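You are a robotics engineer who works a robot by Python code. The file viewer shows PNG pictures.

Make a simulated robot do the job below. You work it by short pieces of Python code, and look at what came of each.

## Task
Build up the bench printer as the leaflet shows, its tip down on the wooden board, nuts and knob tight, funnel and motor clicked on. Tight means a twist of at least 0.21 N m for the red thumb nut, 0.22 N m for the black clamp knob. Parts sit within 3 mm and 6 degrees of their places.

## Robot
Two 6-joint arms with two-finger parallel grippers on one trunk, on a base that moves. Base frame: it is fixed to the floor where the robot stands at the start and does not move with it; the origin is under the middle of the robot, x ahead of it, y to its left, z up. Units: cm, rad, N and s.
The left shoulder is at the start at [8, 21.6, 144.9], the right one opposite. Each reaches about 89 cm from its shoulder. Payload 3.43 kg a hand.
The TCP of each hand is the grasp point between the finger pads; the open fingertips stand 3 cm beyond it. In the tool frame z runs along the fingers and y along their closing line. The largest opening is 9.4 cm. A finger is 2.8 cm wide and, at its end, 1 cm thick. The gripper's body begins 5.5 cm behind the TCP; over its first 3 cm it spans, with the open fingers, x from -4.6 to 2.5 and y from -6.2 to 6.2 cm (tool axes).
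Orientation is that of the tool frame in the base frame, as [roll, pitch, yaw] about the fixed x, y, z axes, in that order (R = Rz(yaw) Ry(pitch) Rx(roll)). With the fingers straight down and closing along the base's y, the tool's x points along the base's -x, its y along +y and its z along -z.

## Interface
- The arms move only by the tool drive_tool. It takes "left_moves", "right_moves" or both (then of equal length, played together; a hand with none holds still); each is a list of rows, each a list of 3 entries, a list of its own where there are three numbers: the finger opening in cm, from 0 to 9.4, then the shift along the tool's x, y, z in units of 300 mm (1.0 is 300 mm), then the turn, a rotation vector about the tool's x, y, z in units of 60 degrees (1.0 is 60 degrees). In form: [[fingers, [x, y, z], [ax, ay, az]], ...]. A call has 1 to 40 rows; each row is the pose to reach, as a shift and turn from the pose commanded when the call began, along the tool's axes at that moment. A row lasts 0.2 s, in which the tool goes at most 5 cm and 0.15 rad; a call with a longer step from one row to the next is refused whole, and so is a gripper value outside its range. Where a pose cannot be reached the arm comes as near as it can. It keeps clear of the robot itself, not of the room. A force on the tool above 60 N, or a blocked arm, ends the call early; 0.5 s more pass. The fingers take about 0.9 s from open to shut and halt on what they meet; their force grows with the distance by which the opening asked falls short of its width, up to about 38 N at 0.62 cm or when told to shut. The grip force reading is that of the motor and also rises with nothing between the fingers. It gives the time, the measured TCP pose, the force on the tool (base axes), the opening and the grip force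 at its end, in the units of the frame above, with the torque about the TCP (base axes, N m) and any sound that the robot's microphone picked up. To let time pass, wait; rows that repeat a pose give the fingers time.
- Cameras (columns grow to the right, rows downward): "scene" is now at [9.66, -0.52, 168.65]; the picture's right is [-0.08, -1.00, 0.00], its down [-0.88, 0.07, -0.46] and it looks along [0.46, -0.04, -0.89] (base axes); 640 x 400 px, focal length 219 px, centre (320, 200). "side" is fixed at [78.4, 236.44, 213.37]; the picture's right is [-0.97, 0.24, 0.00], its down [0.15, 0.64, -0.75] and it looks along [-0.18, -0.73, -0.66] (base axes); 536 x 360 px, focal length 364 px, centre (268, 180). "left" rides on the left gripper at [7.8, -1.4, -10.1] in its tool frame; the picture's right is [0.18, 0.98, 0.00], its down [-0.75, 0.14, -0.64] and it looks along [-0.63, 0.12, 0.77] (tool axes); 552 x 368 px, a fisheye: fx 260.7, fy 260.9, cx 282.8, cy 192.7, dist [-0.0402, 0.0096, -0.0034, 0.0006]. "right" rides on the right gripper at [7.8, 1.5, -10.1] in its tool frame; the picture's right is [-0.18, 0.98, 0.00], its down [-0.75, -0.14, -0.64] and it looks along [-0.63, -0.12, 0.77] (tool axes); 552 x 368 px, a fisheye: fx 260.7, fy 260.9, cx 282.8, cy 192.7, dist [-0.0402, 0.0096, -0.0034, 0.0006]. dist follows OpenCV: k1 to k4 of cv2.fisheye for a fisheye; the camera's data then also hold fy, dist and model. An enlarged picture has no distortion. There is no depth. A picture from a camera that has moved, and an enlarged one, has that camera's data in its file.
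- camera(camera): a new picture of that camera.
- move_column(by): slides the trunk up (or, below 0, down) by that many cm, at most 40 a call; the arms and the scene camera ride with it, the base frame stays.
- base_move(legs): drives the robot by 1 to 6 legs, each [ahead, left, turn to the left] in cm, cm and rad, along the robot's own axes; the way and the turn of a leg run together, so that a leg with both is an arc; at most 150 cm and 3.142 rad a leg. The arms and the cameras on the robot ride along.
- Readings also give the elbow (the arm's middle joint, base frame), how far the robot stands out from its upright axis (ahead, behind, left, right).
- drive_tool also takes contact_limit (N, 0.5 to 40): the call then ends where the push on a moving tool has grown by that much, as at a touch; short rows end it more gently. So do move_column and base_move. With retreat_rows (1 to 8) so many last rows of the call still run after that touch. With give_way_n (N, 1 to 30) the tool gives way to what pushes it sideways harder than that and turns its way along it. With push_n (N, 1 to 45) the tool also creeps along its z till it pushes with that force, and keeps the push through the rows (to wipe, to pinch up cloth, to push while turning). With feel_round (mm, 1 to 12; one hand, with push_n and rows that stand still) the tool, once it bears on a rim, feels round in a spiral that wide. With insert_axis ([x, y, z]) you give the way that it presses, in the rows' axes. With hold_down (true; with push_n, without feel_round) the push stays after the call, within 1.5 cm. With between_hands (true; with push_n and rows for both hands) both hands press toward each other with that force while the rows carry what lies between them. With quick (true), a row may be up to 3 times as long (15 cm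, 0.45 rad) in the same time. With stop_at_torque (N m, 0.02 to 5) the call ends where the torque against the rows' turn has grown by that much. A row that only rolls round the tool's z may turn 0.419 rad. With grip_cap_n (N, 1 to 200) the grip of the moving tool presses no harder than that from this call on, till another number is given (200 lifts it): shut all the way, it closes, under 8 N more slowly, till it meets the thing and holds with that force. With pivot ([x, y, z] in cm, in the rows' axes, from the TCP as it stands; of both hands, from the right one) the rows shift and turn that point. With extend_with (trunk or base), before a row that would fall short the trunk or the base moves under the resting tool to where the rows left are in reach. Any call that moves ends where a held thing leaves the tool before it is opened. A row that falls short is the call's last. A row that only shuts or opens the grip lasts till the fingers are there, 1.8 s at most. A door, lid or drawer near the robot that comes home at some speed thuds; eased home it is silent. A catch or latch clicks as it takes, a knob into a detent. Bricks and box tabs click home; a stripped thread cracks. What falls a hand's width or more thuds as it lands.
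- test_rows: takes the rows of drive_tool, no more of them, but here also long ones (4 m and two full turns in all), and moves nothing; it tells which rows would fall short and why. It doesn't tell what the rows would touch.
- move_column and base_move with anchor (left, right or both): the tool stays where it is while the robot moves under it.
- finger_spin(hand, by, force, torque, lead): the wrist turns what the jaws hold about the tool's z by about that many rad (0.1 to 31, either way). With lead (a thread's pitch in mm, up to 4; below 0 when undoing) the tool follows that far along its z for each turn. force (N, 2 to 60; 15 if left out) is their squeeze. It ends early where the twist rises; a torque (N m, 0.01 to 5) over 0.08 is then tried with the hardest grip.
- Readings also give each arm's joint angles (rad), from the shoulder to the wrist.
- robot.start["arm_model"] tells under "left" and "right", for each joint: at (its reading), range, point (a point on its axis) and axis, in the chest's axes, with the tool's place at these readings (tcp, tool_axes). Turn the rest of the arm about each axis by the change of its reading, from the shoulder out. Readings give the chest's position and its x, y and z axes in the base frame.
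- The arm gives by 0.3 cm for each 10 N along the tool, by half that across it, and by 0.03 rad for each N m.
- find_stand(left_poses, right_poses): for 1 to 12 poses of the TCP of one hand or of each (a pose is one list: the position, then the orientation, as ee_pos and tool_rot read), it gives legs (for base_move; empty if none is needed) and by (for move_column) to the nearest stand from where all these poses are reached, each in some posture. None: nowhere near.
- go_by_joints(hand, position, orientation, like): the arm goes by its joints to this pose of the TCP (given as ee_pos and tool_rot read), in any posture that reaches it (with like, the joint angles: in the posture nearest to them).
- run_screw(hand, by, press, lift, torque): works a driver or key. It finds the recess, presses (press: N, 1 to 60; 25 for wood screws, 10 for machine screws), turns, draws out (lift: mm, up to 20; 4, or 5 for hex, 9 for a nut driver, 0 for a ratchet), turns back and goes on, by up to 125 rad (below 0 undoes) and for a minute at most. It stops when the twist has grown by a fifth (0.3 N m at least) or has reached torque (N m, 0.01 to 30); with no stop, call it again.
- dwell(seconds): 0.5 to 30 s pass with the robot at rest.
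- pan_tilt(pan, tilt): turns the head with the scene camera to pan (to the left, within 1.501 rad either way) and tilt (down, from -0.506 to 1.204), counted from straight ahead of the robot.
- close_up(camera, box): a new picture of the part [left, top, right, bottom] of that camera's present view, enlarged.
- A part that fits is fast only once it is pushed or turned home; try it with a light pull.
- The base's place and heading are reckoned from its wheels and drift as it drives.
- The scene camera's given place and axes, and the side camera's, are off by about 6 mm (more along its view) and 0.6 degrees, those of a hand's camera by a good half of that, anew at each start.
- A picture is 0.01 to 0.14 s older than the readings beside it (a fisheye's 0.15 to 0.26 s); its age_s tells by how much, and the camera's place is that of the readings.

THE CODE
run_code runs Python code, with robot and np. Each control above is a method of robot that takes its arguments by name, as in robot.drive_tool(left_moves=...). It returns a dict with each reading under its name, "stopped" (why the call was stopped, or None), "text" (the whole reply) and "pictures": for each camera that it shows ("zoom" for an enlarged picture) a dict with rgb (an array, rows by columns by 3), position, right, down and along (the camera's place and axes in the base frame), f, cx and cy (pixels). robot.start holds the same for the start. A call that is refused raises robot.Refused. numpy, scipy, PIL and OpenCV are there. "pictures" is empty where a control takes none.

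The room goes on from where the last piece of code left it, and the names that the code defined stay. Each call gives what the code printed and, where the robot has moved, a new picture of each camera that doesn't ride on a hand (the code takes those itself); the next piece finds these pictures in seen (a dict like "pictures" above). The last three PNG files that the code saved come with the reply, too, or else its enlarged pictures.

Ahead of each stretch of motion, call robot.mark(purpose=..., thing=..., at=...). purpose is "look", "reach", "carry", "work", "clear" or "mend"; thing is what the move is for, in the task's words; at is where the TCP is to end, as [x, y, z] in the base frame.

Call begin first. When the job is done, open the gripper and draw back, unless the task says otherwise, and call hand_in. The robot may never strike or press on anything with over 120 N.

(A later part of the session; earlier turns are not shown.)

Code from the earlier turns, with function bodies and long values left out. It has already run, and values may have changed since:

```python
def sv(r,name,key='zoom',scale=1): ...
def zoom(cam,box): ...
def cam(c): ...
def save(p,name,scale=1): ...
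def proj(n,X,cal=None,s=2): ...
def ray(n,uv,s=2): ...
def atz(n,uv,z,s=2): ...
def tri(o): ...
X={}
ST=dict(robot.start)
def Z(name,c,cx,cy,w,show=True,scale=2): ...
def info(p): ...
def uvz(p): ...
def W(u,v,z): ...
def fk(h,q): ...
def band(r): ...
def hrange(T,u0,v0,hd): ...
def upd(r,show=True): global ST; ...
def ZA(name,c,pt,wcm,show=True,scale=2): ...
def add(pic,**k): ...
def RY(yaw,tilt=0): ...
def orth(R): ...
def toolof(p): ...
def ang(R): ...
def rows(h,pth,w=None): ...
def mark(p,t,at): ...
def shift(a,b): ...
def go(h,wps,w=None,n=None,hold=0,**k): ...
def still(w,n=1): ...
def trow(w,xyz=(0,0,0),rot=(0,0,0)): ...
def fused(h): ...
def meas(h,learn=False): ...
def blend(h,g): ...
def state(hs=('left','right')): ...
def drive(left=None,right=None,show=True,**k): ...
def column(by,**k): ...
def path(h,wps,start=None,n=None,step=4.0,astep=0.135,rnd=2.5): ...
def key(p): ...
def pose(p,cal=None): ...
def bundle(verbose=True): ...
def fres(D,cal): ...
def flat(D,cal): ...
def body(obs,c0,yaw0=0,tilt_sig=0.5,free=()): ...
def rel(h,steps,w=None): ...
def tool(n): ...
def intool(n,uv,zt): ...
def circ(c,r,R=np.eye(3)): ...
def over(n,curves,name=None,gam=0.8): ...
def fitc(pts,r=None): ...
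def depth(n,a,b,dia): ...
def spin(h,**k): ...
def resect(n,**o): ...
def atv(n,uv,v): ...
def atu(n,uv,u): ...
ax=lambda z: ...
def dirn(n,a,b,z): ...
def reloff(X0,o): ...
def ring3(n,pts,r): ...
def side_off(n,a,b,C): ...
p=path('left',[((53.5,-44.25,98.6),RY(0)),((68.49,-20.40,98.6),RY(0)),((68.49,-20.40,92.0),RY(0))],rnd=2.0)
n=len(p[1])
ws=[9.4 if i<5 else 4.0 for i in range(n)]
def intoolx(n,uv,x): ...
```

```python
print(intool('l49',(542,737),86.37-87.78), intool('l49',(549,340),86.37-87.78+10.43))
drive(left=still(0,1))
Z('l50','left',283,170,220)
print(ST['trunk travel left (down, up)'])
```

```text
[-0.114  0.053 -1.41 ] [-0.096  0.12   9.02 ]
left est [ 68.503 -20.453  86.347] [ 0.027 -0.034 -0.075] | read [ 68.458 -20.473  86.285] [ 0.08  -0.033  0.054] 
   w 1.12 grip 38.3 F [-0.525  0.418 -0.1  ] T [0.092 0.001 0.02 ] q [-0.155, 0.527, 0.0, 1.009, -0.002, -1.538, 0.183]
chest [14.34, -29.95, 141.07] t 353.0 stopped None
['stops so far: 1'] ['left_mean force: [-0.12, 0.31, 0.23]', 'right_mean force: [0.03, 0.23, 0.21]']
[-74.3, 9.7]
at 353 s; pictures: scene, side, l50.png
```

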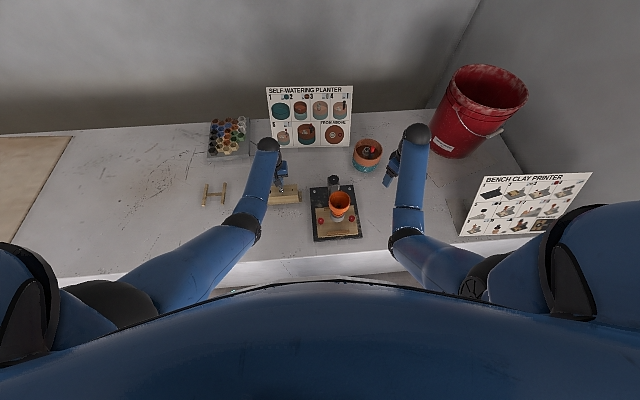

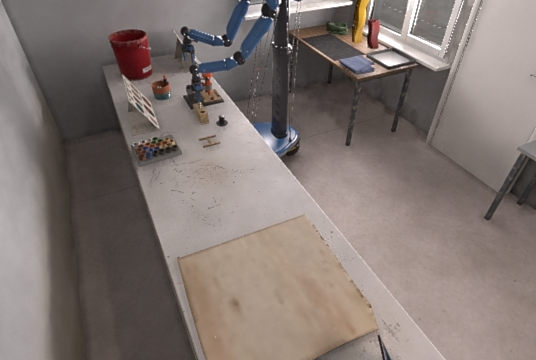

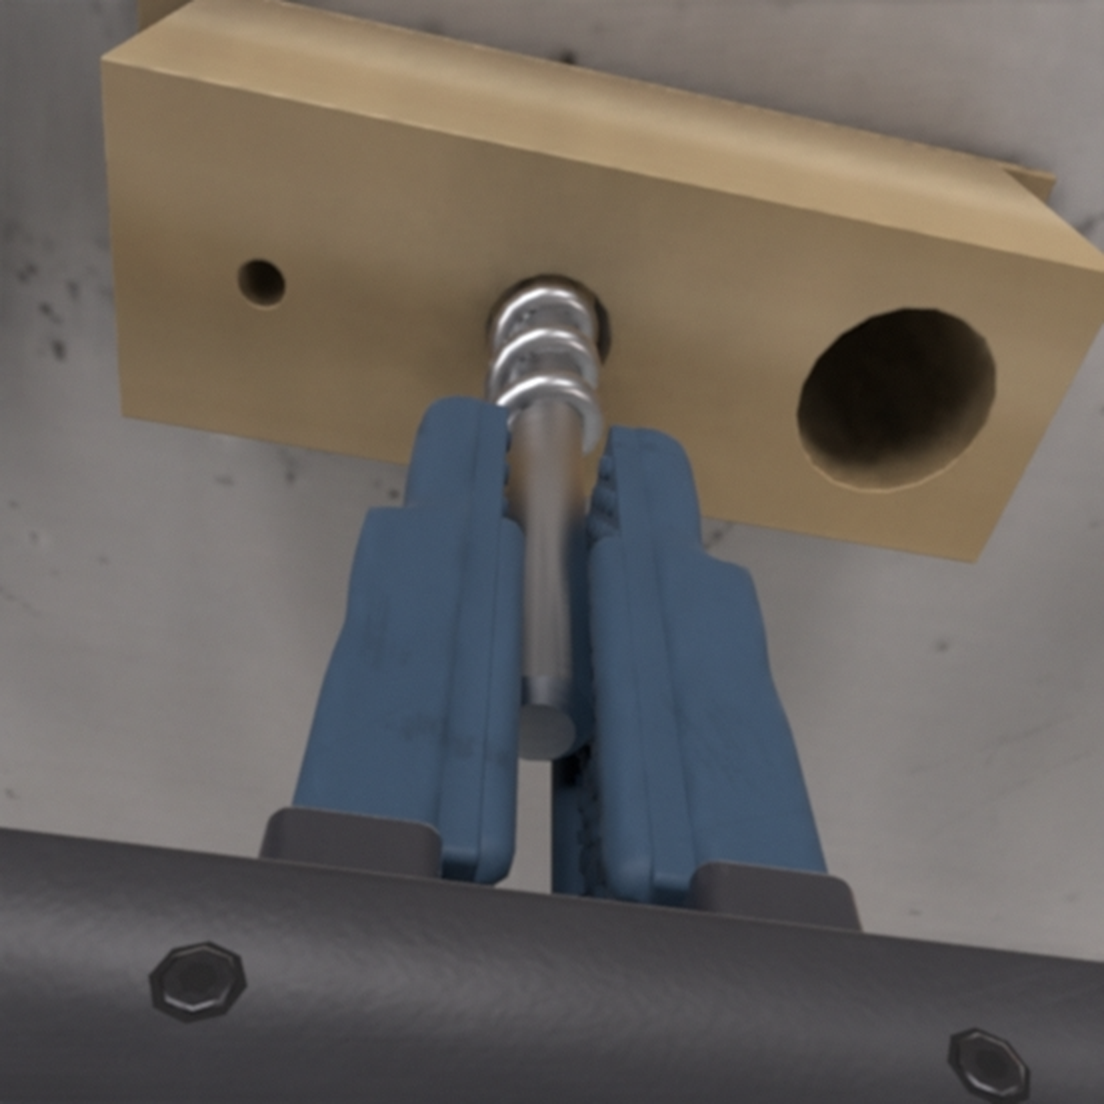

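```python
mark('carry','auger',(53.5,-44.35,93))
column(9.3,contact_limit=14)
ZA('d51','side',W(68.46,-20.4,86),36)
Z('l51','left',283,150,200)
ZA('r51','right',W(68.46,-20.4,84),30)
```

```text
left est [ 68.491 -20.452  95.659] [ 0.013 -0.049 -0.054] | read [ 68.462 -20.45   95.687] [-0.02  -0.084 -0.005] 
   w 1.12 grip 37.8 F [ 0.901 -0.089 -1.8  ] T [-0.031 -0.004  0.04 ] q [-0.154, 0.525, 0.0, 1.018, 0.0, -1.545, 0.182]
right est [ 59.999 -65.955 105.923] [29.774 -0.208  0.046] | read [ 60.    -65.903 105.945] [29.742 -0.284  0.067] 
   w 7.18 grip 0.0 F [ 0.056 -0.216  0.4  ] T [-0.006  0.022 -0.04 ] q [0.232, 0.346, 0.0, 1.625, -0.003, -1.976, -0.778]
chest [14.42, -30.02, 150.19] t 359.3 stopped None
['stops so far: 1'] []
at 359 s; pictures: scene, side, d51.png, l51.png, r51.png
```

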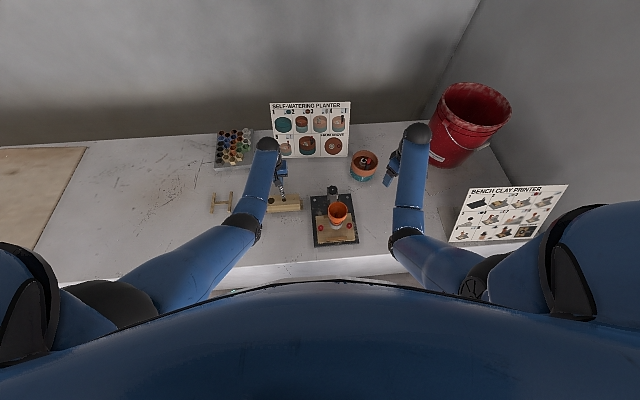

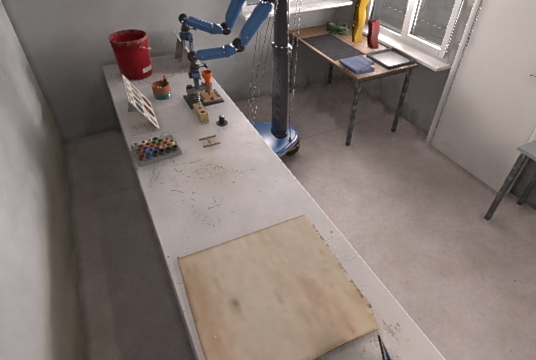

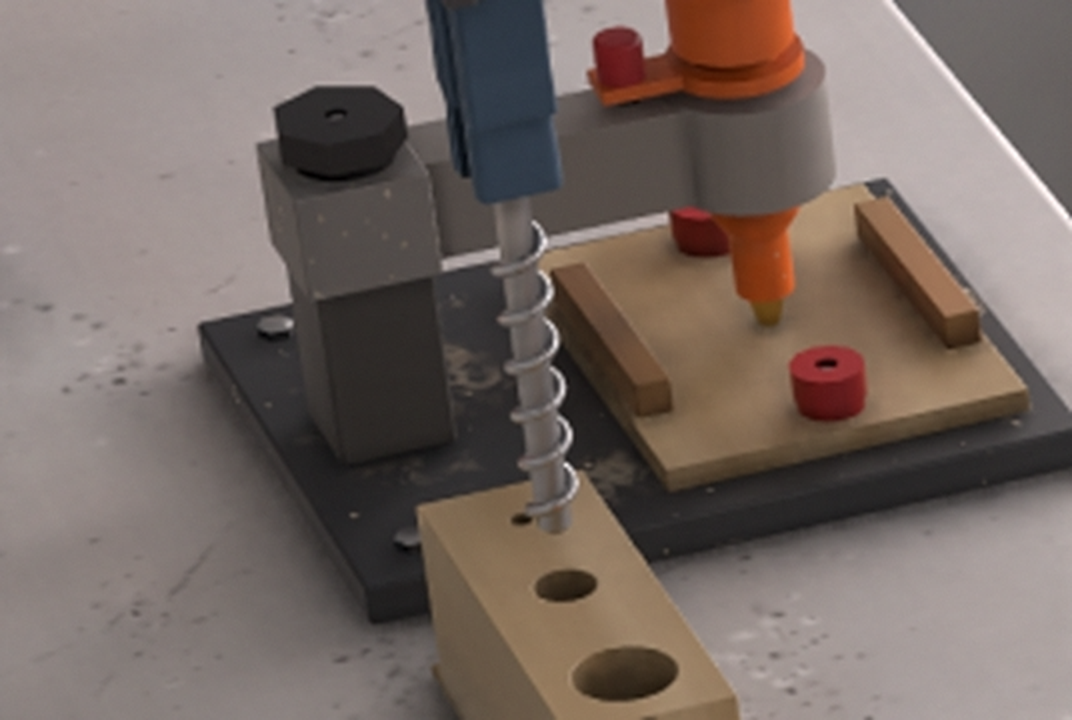

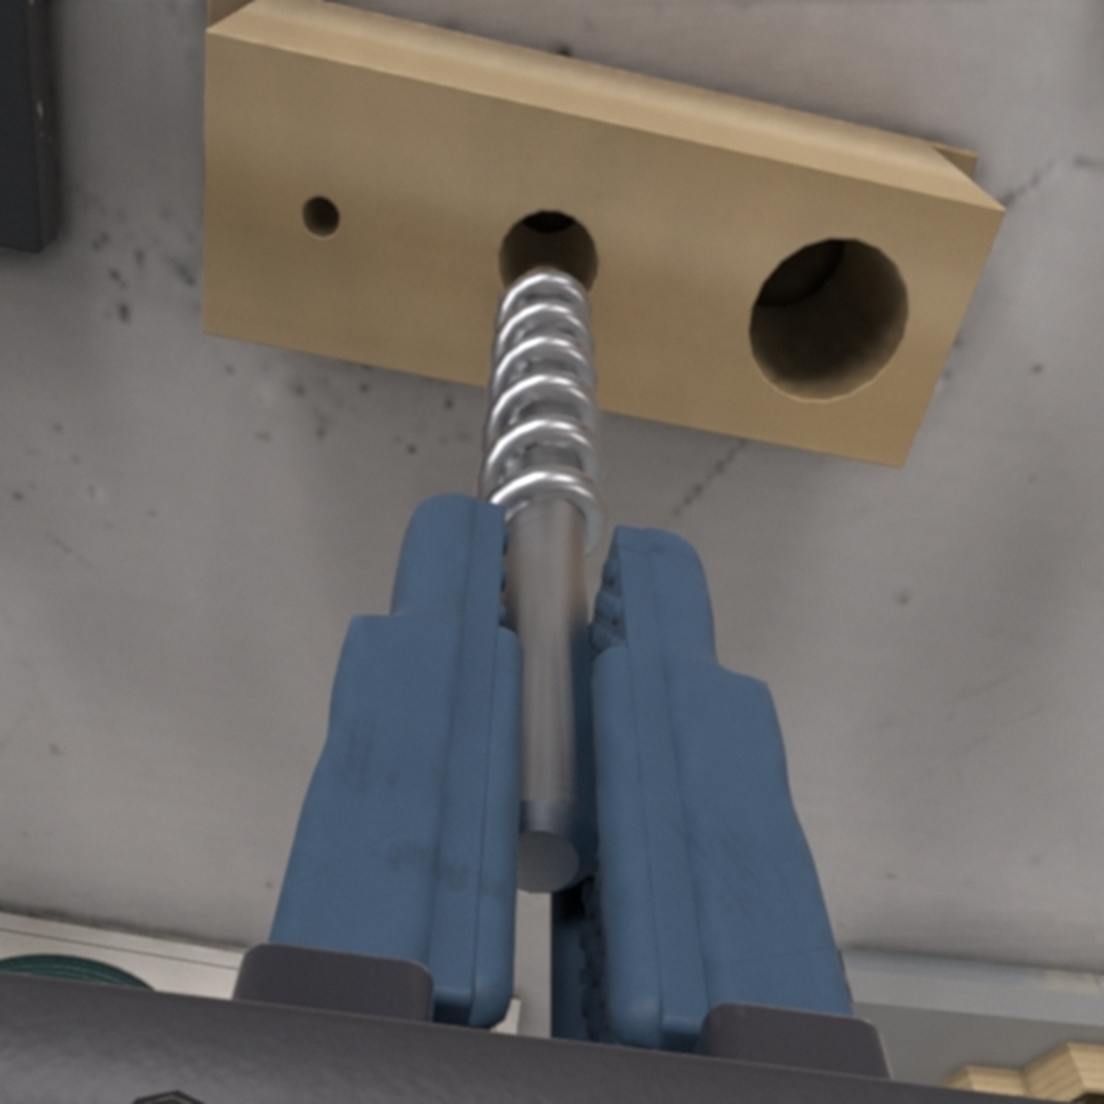

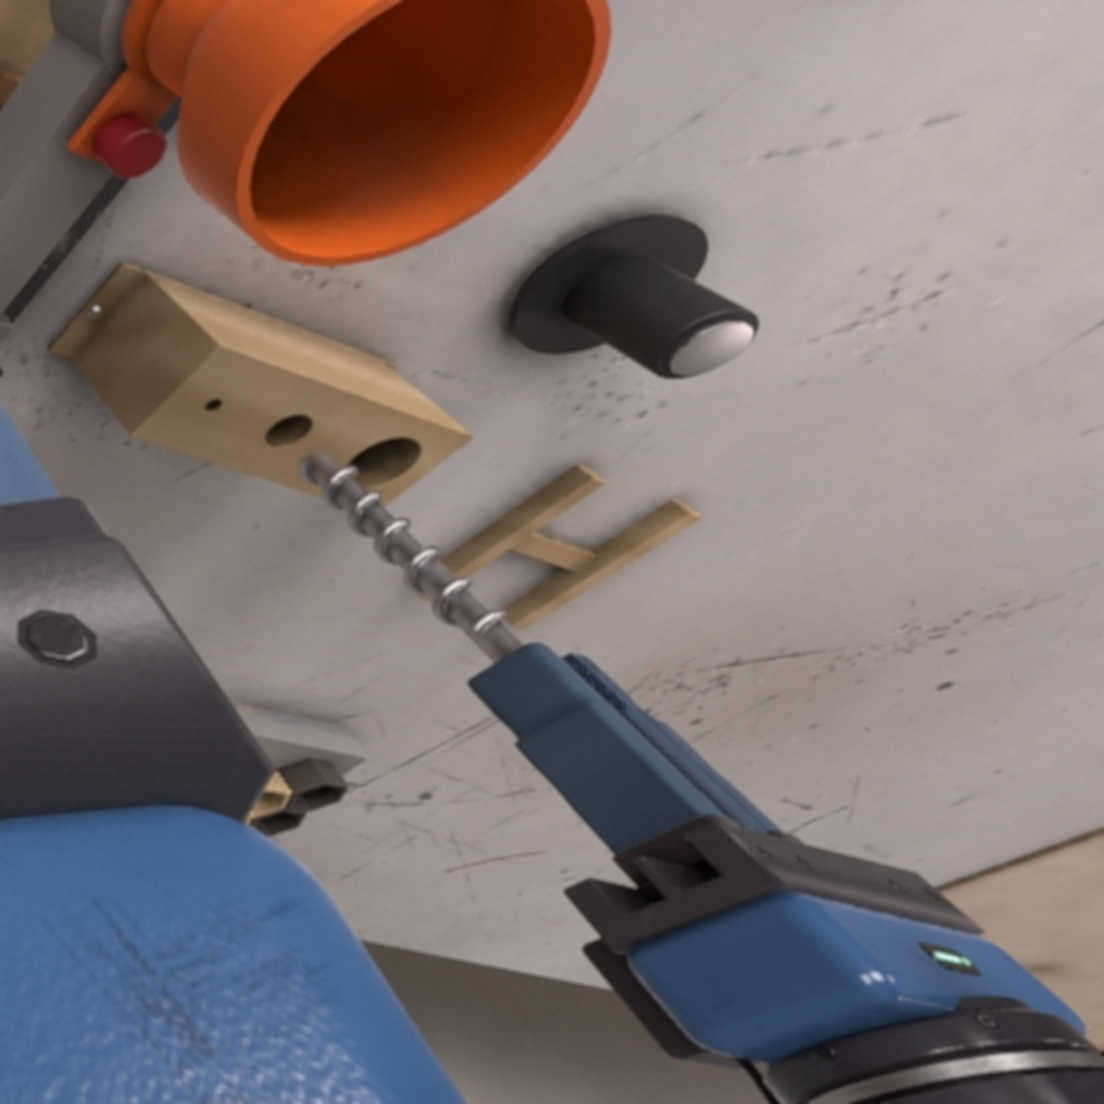

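```python
print('tip',atv('d51',(556,527),-20.45),'hole',atv('d51',(566,585),-20.45))
print('tip tri',uvz(tri({'d51':(556,527),'r51':(311,461)})),'hole tri',uvz(tri({'d51':(566,585),'r51':(289,430)})))
print('top in tool',intool('l51',(541,861),-1.43))
# funnel from s48
print('studs',uvz(atz('s48',(268,677),uvz(X['studL'])[2])),uvz(atz('s48',(930,623),uvz(X['studR'])[2])),uvz(X['studL']),uvz(X['studR']))
pts=[(441,232),(668,36),(897,235),(685,437),(510,88),(830,95),(520,383),(835,375)]
print(fitc([uvz(atz('s48',q,92.35)) for q in pts],None) if False else '')
A=np.array([uvz(atz('s48',q,92.35)) for q in pts]);
M=np.c_[2*A[:,0],2*A[:,1],np.ones(len(A))];s=np.linalg.lstsq(M,(A[:,:2]**2).sum(1),rcond=None)[0];print('rim',s[:2],np.sqrt(s[2]+s[0]**2+s[1]**2))
print('throat',uvz(atz('s48',(645,385),86.6)))
for zt in(109.5,110,110.5):
    p=path('left',[((68.49,-20.45,101),RY(0)),((62,-34,zt),RY(0)),((56.8,-42.2,zt),RY(0)),((53.5,-44.3,108.8),RY(0)),((53.5,-44.3,104.5),RY(0))],rnd=1.5)
    print(zt,robot.test_rows(left_moves=rows('left',p,0))['text'][:400])
```

```text
tip [ 68.532 -20.45   79.685] hole [ 68.458 -20.45   77.427]
tip tri [ 68.536 -20.331  79.748] hole tri [ 68.374 -20.257  77.512]
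top in tool [-0.026  0.033 -1.43 ]
studs [ 53.354 -37.365  73.815] [ 53.281 -51.4    73.804] [ 53.368 -37.356  73.815] [ 53.313 -51.341  73.804]

rim [ 53.703 -44.359] 3.983202375418981
throat [ 53.432 -44.346  86.6  ]
109.5 every row is in reach
110 every row is in reach
110.5 left hand would fall short: row 8 (row 8: joint 5 at its end (1 is at the shoulder); short by 1.0 cm and 0.0 rad; another posture of the arm reaches the last pose; with extend_with the robot looks for a place from which the rows are in reach)
at 359 s; pictures: scene, side
```

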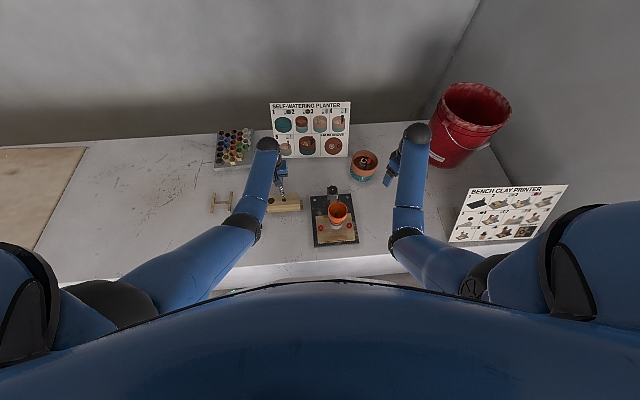

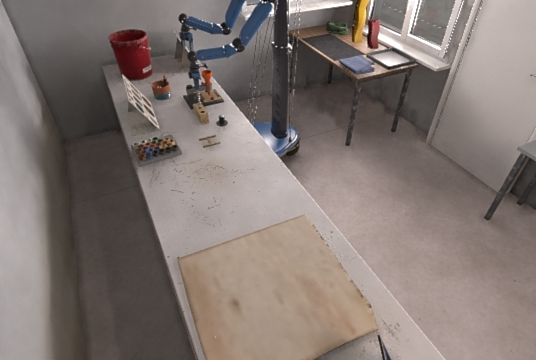

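```python
C=np.array([53.68,-44.33])
p=path('left',[((68.3,-20.9,99),RY(0)),((62.5,-34,110.0),RY(0)),((55.6,-43.2,110.0),RY(0)),((53.55,-44.33,108.3),RY(0)),((53.55,-44.33,103.5),RY(0))],rnd=1.2,step=3.0)
for q,_ in p[1]:
    a=uvz(q);print(np.round(a,2),'d',round(np.linalg.norm(a[:2]-C),2),'tip over rim',round(a[2]-16.0-92.35,2))
m=rows('left',p,0)
t=robot.test_rows(left_moves=m)['text'];print(t)
ok=all(not(2.4<np.linalg.norm(uvz(q)[:2]-C)<7) or uvz(q)[2]>109.7 for q,_ in p[1])
if t.startswith('every') and ok:
    drive(left=m)
    Z('l52','left',283,130,170)
    ZA('d52','side',W(53.5,-44.3,93),36)
    ZA('r52','right',W(53.5,-44.3,92),22)
```

```text
[ 68.44 -20.57  96.5 ] d 27.98 tip over rim -11.85
[ 68.32 -20.85  98.31] d 27.67 tip over rim -10.04
[ 67.6  -22.47 100.32] d 25.92 tip over rim -8.03
[ 66.69 -24.53 102.05] d 23.69 tip over rim -6.3
[ 65.78 -26.6  103.78] d 21.47 tip over rim -4.57
[ 64.86 -28.66 105.52] d 19.25 tip over rim -2.83
[ 63.95 -30.72 107.25] d 17.05 tip over rim -1.1
[ 63.04 -32.78 108.98] d 14.86 tip over rim 0.63
[ 61.8  -34.93 110.  ] d 12.42 tip over rim 1.65
[ 60.09 -37.21 110.  ] d 9.58 tip over rim 1.65
[ 58.39 -39.48 110.  ] d 6.76 tip over rim 1.65
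[ 56.68 -41.76 110.  ] d 3.95 tip over rim 1.65
[ 54.86 -43.6  109.38] d 1.39 tip over rim 1.03
[ 53.56 -44.32 107.3 ] d 0.12 tip over rim -1.05
[ 53.55 -44.33 105.26] d 0.13 tip over rim -3.09
[ 53.55 -44.33 104.07] d 0.13 tip over rim -4.28
[ 53.55 -44.33 103.59] d 0.13 tip over rim -4.76
[ 53.55 -44.33 103.5 ] d 0.13 tip over rim -4.85
every row is in reach
left est [ 53.563 -44.336 103.512] [-0.005 -0.035  0.024] | read [ 53.576 -44.343 103.525] [-0.011 -0.07   0.047] 
   w 1.12 grip 37.9 F [ 0.999 -0.11  -2.5  ] T [ 0.037 -0.018  0.   ] q [-0.705, 0.433, 0.0, 1.421, 0.0, -1.854, 0.733]
chest [14.39, -30.04, 150.19] t 363.2 stopped None
['stops so far: 1'] []
at 363 s; pictures: scene, side, l52.png, d52.png, r52.png
```

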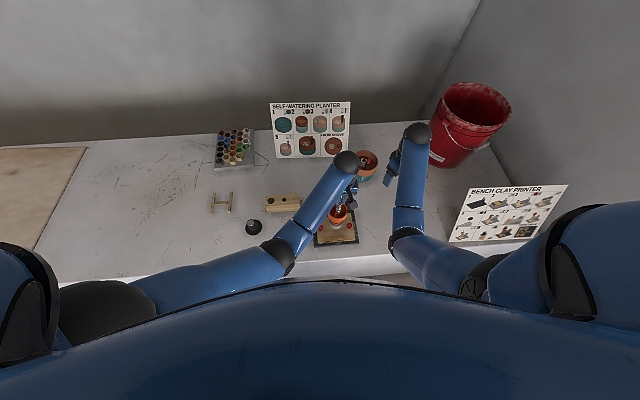

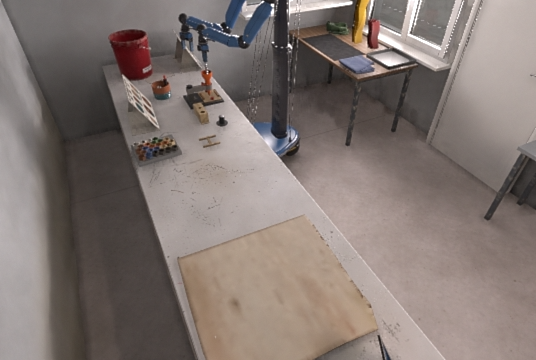

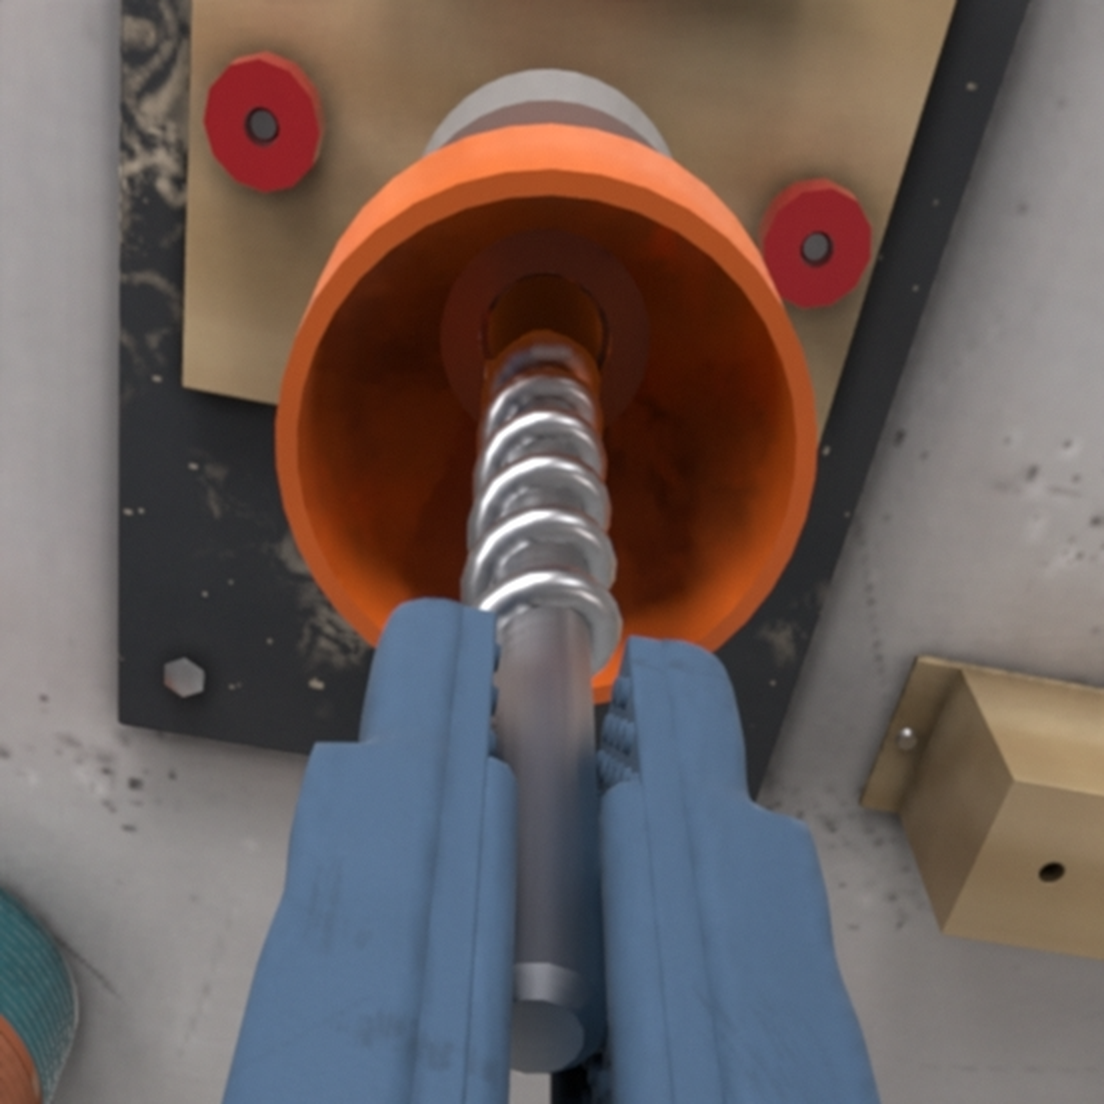

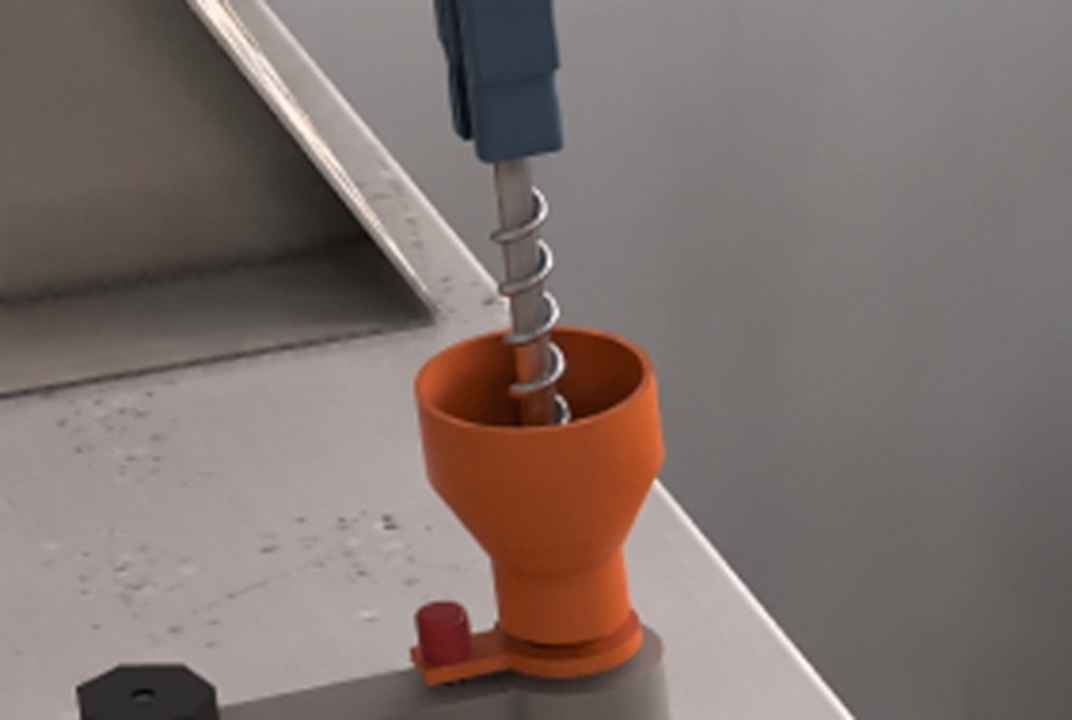

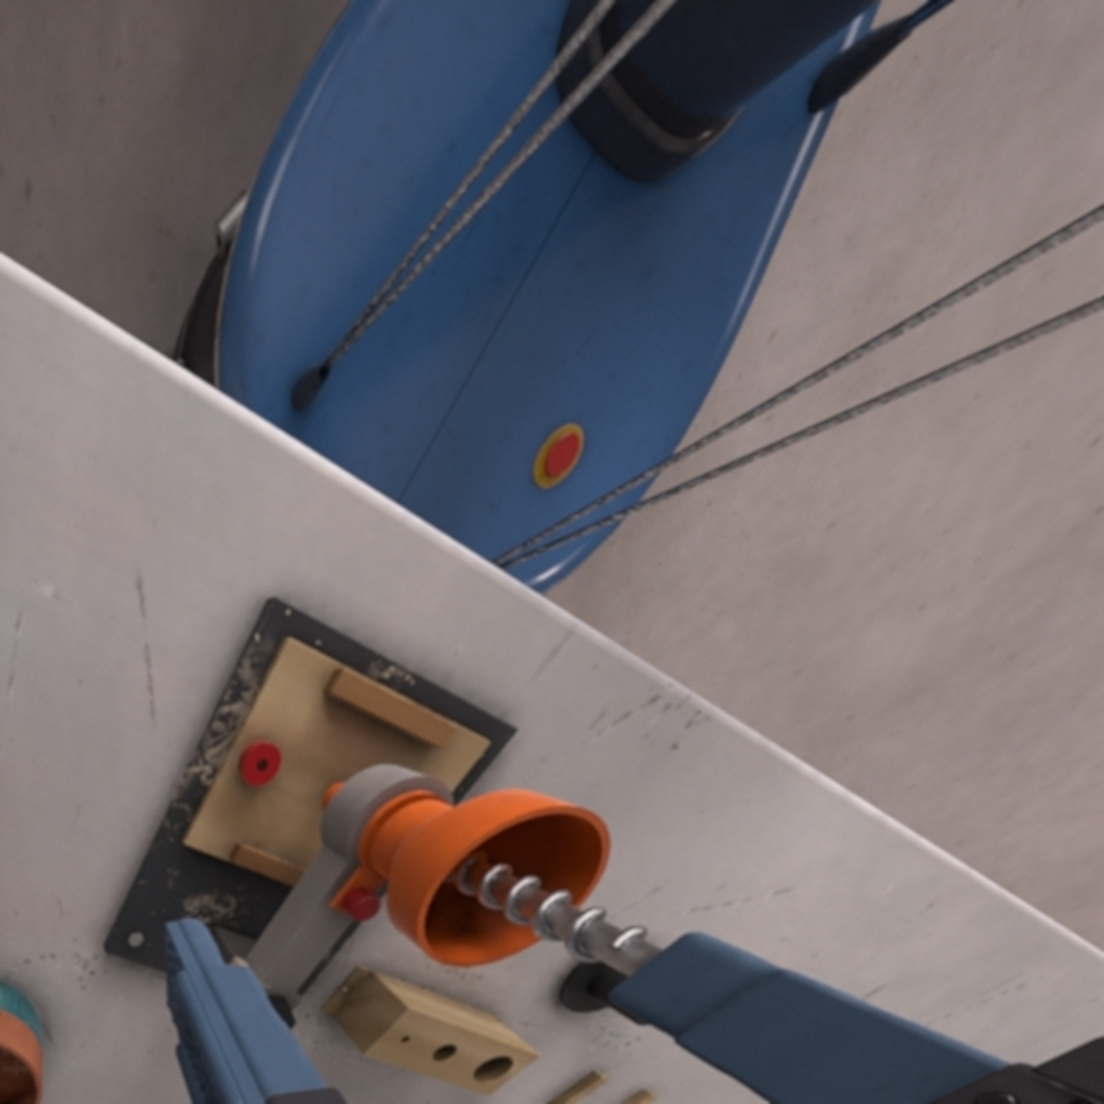

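```python
resect('l52',studL=(816,247),studR=(262,125),boltR=(184,677))
def fit(A):
    A=np.array(A);M=np.c_[2*A[:,0],2*A[:,1],np.ones(len(A))];s=np.linalg.lstsq(M,(A[:,:2]**2).sum(1),rcond=None)[0];return np.round(s[:2],3),round(np.sqrt(s[2]+s[0]**2+s[1]**2),3)
rim=[(277,440),(552,170),(817,450),(360,630),(735,632),(600,704),(345,270),(755,278)]
print('rim',fit([intool('l52',q,103.5-92.35) for q in rim]))
th=[(482,335),(546,273),(609,337),(500,292),(592,293)]
for z in(86.3,86.6): print('throat',z,fit([intool('l52',q,103.5-z) for q in th]))
fl=[(441,335),(546,229),(650,335),(472,410),(620,410)]
for z in(86.3,86.6): print('floor',z,fit([intool('l52',q,103.5-z) for q in fl]))
print('flight',fit([intool('l52',q,14.4) for q in [(485,385),(545,331),(601,390)]]))
print('side: rim',atv('d52',((416+654)/2,378),-44.33),'shaft',atv('d52',(532,378),-44.33),atv('d52',(513,180),-44.33))
```

```text
l52 [-0.087 -0.033  0.022] [-0.153  0.003 -0.032] res [-0.1 -0.9  1.   0.2 -1.2  0.6]
  tool [ 53.513 -44.335 103.514] [-0.005 -0.059 -0.031]
rim (array([-0.155,  0.113]), np.float64(3.95))
throat 86.3 (array([-0.   ,  0.042]), np.float64(1.152))
throat 86.6 (array([0.082, 0.027]), np.float64(1.139))
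floor 86.3 (array([0.009, 0.042]), np.float64(1.859))
floor 86.6 (array([0.091, 0.027]), np.float64(1.839))
flight (array([-0.027,  0.008]), np.float64(0.963))
side: rim [ 53.624 -44.33   92.374] shaft [ 53.728 -44.33   92.395] [ 53.605 -44.33   99.271]
at 363 s; pictures: none, as the robot has not moved
```

```python
dz=np.cumsum([0.3]*10+[0.5]*11+[0.25]*15)
drive(left=rel('left',[(-0.05*d/12.3,0.04*min(1,d/1.0),-d) for d in dz],0),contact_limit=5)
Z('l53','left',283,160,260)
ZA('d53','side',W(53.5,-44.3,86),36)
```

```text
Traceback (most recent call last):
  File "code94", line 2, in <module>
    drive(left=rel('left',[(-0.05*d/12.3,0.04*min(1,d/1.0),-d) for d in dz],0),contact_limit=5)
    ~~~~~^^^^^^^^^^^^^^^^^^^^^^^^^^^^^^^^^^^^^^^^^^^^^^^^^^^^^^^^^^^^^^^^^^^^^^^^^^^^^^^^^^^^^^
  File "code29", line 30, in drive
    if show: state([h for h,m in(('left',left),('right',right)) if m is not None])
             ~~~~~^^^^^^^^^^^^^^^^^^^^^^^^^^^^^^^^^^^^^^^^^^^^^^^^^^^^^^^^^^^^^^^^
  File "code29", line 14, in state
    print(h,'est',uvz(c),ang(R),'| read',uvz(c2),ang(R2),'\n   w',ST[h+'_gripper_width'],'grip',ST[h+'_finger_force'],'F',uvz(np.array(ST[h+'_contact_force'])),'T',uvz(np.array(ST[h+'_ft_torque'])),'q',ST[h+'_joint angles'])
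                         ~~~^^^
  File "code17", line 21, in ang
    Q=Rot.from_euler('z',-th).as_matrix()@R@RD.T
                         ^^^
TypeError: bad operand type for unary -: 'list'
at 370 s; pictures: scene, side
```

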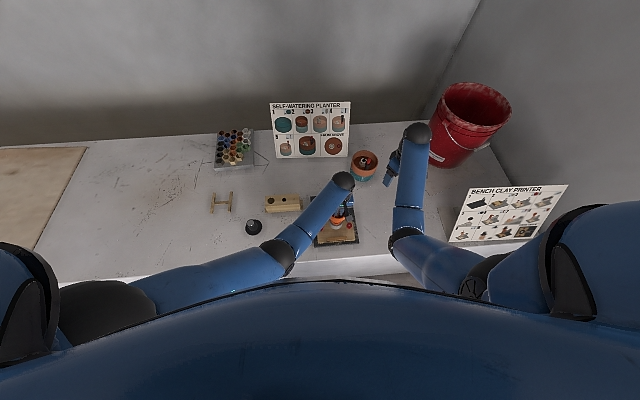

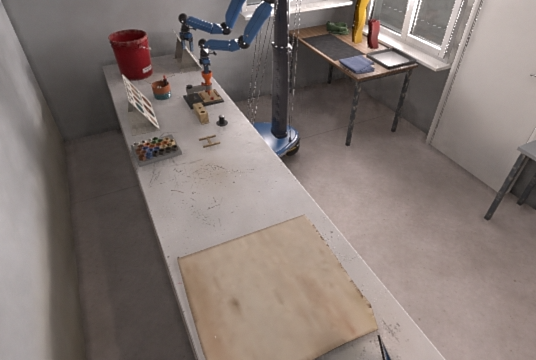

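```python
e=W(1,0,0);th=float(np.arctan2(e[1],e[0]));print(np.degrees(th))
state()
Z('l53','left',283,160,260)
ZA('d53','side',W(53.5,-44.3,86),36)
```

```text
12.0
left est [ 53.53  -44.332  93.445] [-0.011 -0.197  0.036] | read [ 53.53  -44.332  93.445] [-0.011 -0.197  0.036] 
   w 1.12 grip 38.5 F [-0.468  0.202 -1.5  ] T [ 0.03   0.045 -0.03 ] q [-0.705, 0.428, 0.0, 1.11, 0.002, -1.539, 0.731]
right est [ 59.999 -65.955 105.923] [29.774 -0.208  0.046] | read [ 60.043 -65.916 105.98 ] [29.742 -0.283  0.103] 
   w 7.18 grip 0.0 F [0.216 0.056 0.5  ] T [ 0.012  0.008 -0.01 ] q [0.23, 0.347, 0.0, 1.625, -0.003, -1.976, -0.778]
chest [14.42, -30.04, 150.19] t 369.6 stopped stopped in row 29 (left hand): the force on the tool changed by as much as was asked; the commanded pose now lies on the row's line, as far along as the tool got
['stops so far: 1', "stopped in row 29 (left hand): the force on the tool changed by as much as was asked; the commanded pose now lies on the row's line, as far along as the tool got"] []
at 370 s; pictures: l53.png, d53.png
```

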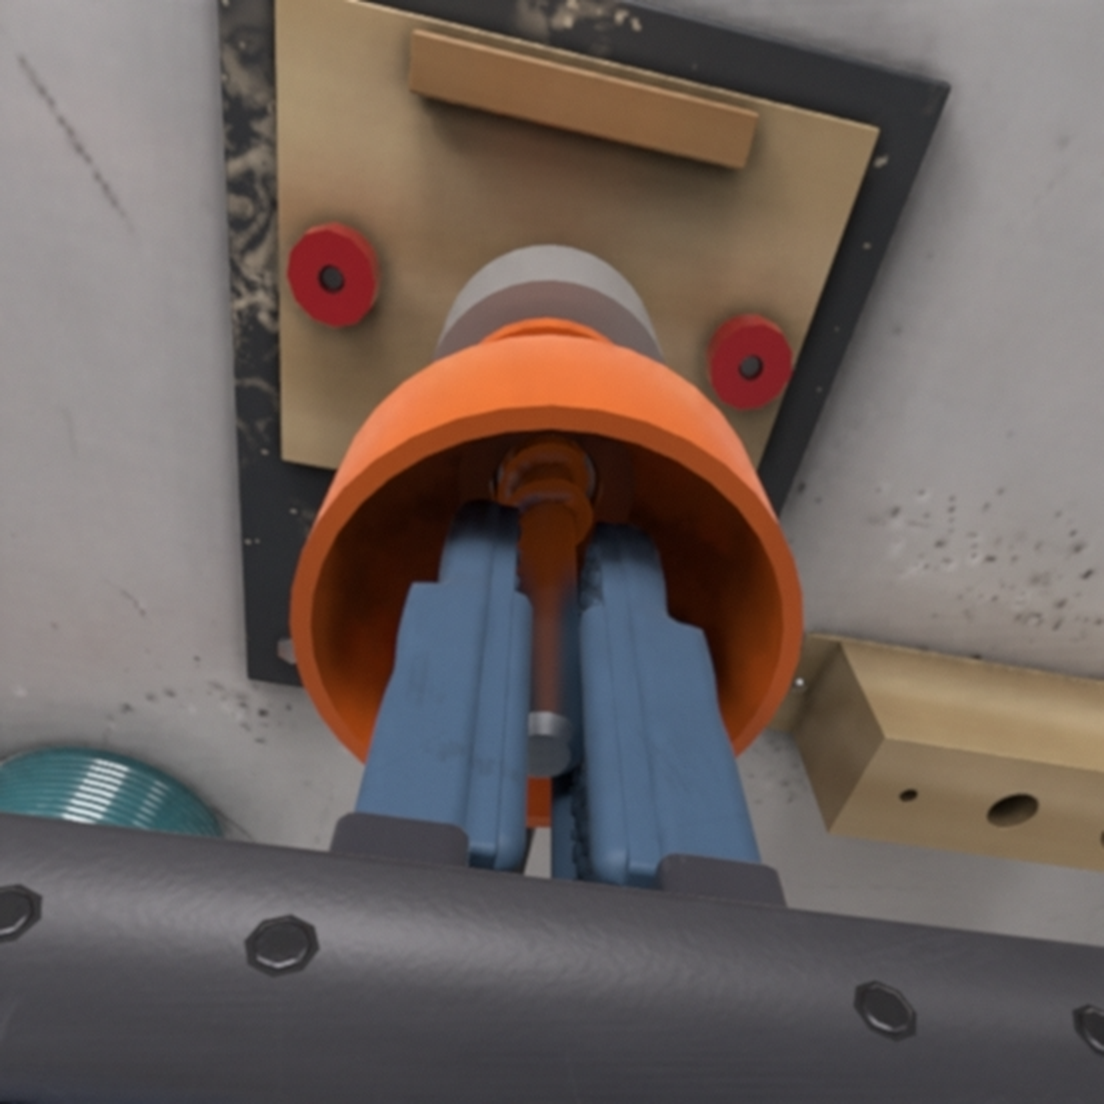

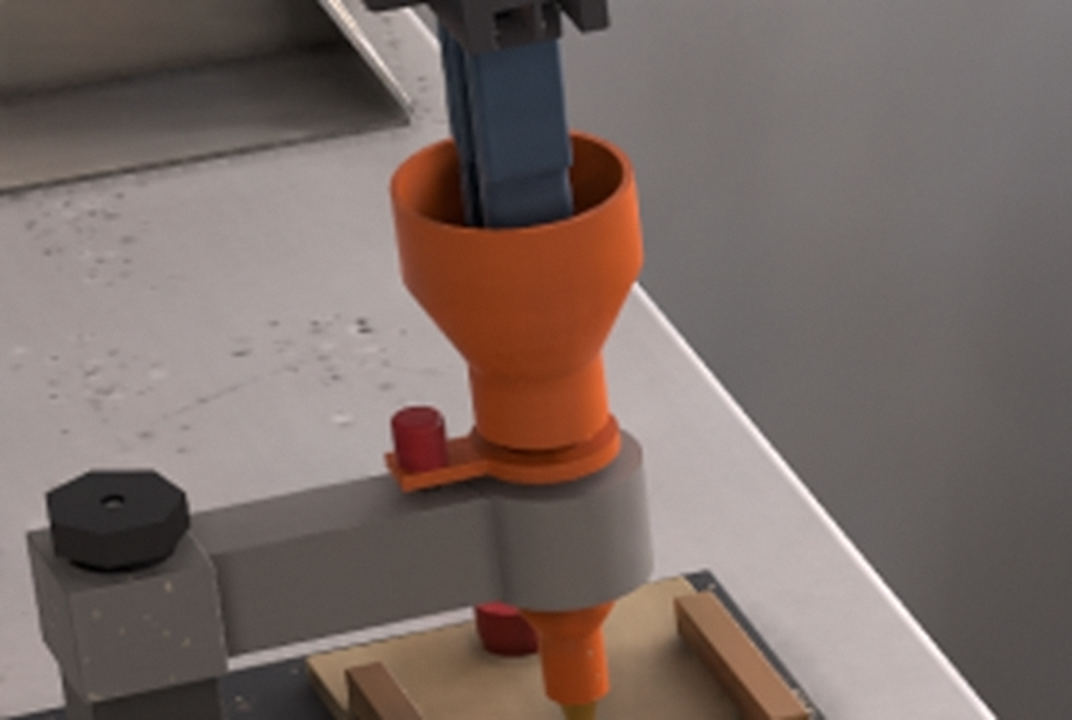

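```python
Z('lf','scene',497,225,70)
for zt in (77,76.5,76,75.5):
    p=path('left',[((53.53,-44.33,100),RY(0)),((55,-30,100),RY(0)),((57.81,-4.16,88),RY(0)),((57.81,-4.16,zt),RY(0))],rnd=2.0)
    print(zt,robot.test_rows(left_moves=rows('left',p,2.4))['text'][:400])
ZA('s53m','scene',W(57.8,-4.16,73),20)
```

```text
77 every row is in reach
76.5 every row is in reach
76 every row is in reach
75.5 every row is in reach
at 370 s; pictures: scene, side, lf.png, s53m.png
```

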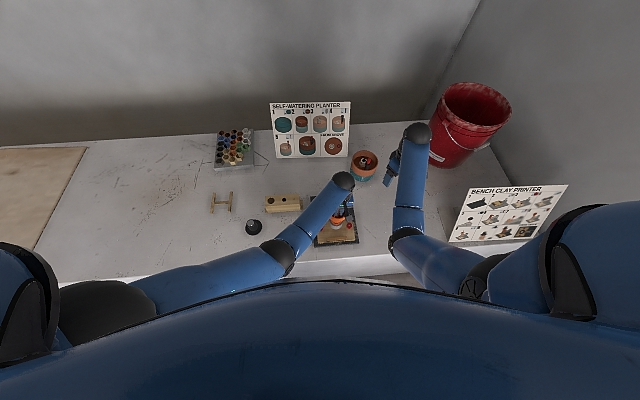

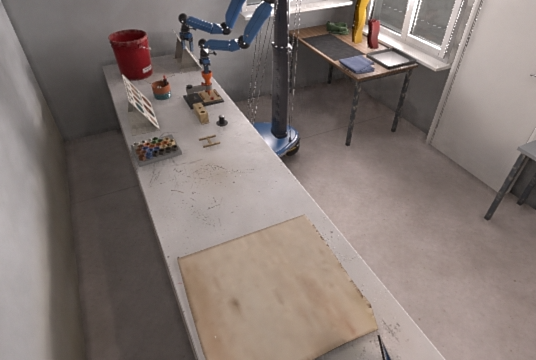

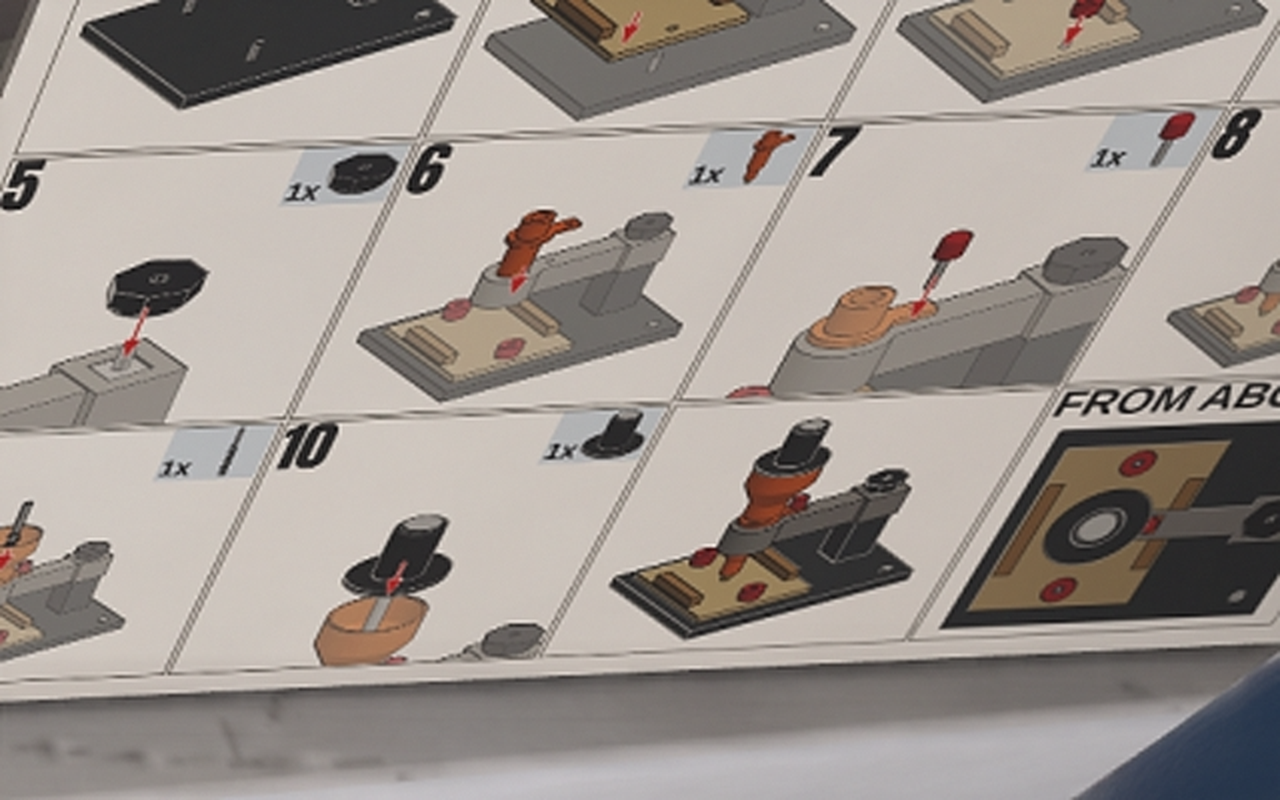

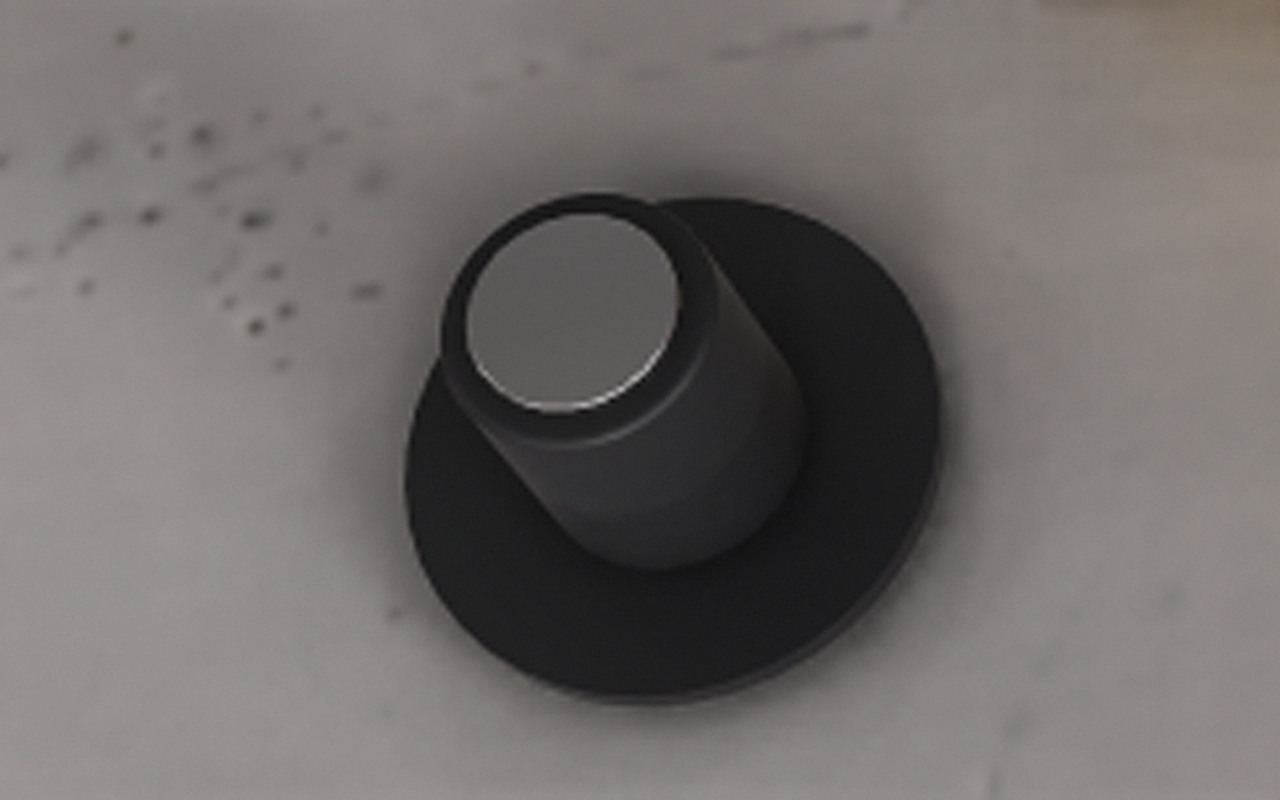

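```python
MO=uvz(tri({'s53m':(573,311),'d48m':(521,217)}));print(MO)
mark('clear','auger',(53.53,-44.33,100.5))
drive(left=still(2.4,1),show=False);print(ST['left_gripper_width'])
mark('reach','motor',(57.8,-4.16,76.3))
p=path('left',[((53.53,-44.33,100.6),RY(0)),((54.6,-34,100.4),RY(0)),((57.8,-4.16,88),RY(0)),((57.8,-4.16,81.5),RY(0))],rnd=2.0)
n=len(p[1]);ws=[2.4 if i<3 else 6.6 for i in range(n)]
for q,_ in p[1]: print(np.round(uvz(q),2))
drive(left=rows('left',p,ws))
Z('l54','left',283,150,220)
ZA('s54','scene',W(53.4,-44.3,86),24)
ZA('d54','side',W(53.4,-44.3,86),36)
```

```text
[57.846 -4.169 76.719]
2.45
[ 53.52 -44.35  94.62]
[ 53.53 -44.34  97.2 ]
[ 53.62 -43.49 100.29]
[ 53.99 -39.85 100.51]
[ 54.4  -35.92 100.44]
[ 54.8  -32.14  99.63]
[ 55.19 -28.5   98.11]
[ 55.58 -24.87  96.6 ]
[ 55.97 -21.23  95.09]
[ 56.36 -17.6   93.58]
[ 56.75 -13.96  92.07]
[ 57.14 -10.33  90.56]
[57.53 -6.69 89.05]
[57.79 -4.25 86.74]
[57.8  -4.16 83.95]
[57.8  -4.16 82.29]
[57.8  -4.16 81.62]
[57.8  -4.16 81.5 ]
left est [57.772 -4.17  81.473] [-0.061  0.036 -0.053] | read [57.744 -4.181 81.445] [-0.122  0.072 -0.106] 
   w 6.61 grip 0.0 F [-0.726 -0.05  -0.1  ] T [ 0.02  -0.004 -0.01 ] q [0.19, 0.278, 0.0, 0.944, 0.002, -1.22, -0.164]
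chest [14.37, -30.01, 150.19] t 374.0 stopped None
['stops so far: 1'] []
at 374 s; pictures: scene, side, l54.png, s54.png, d54.png
```

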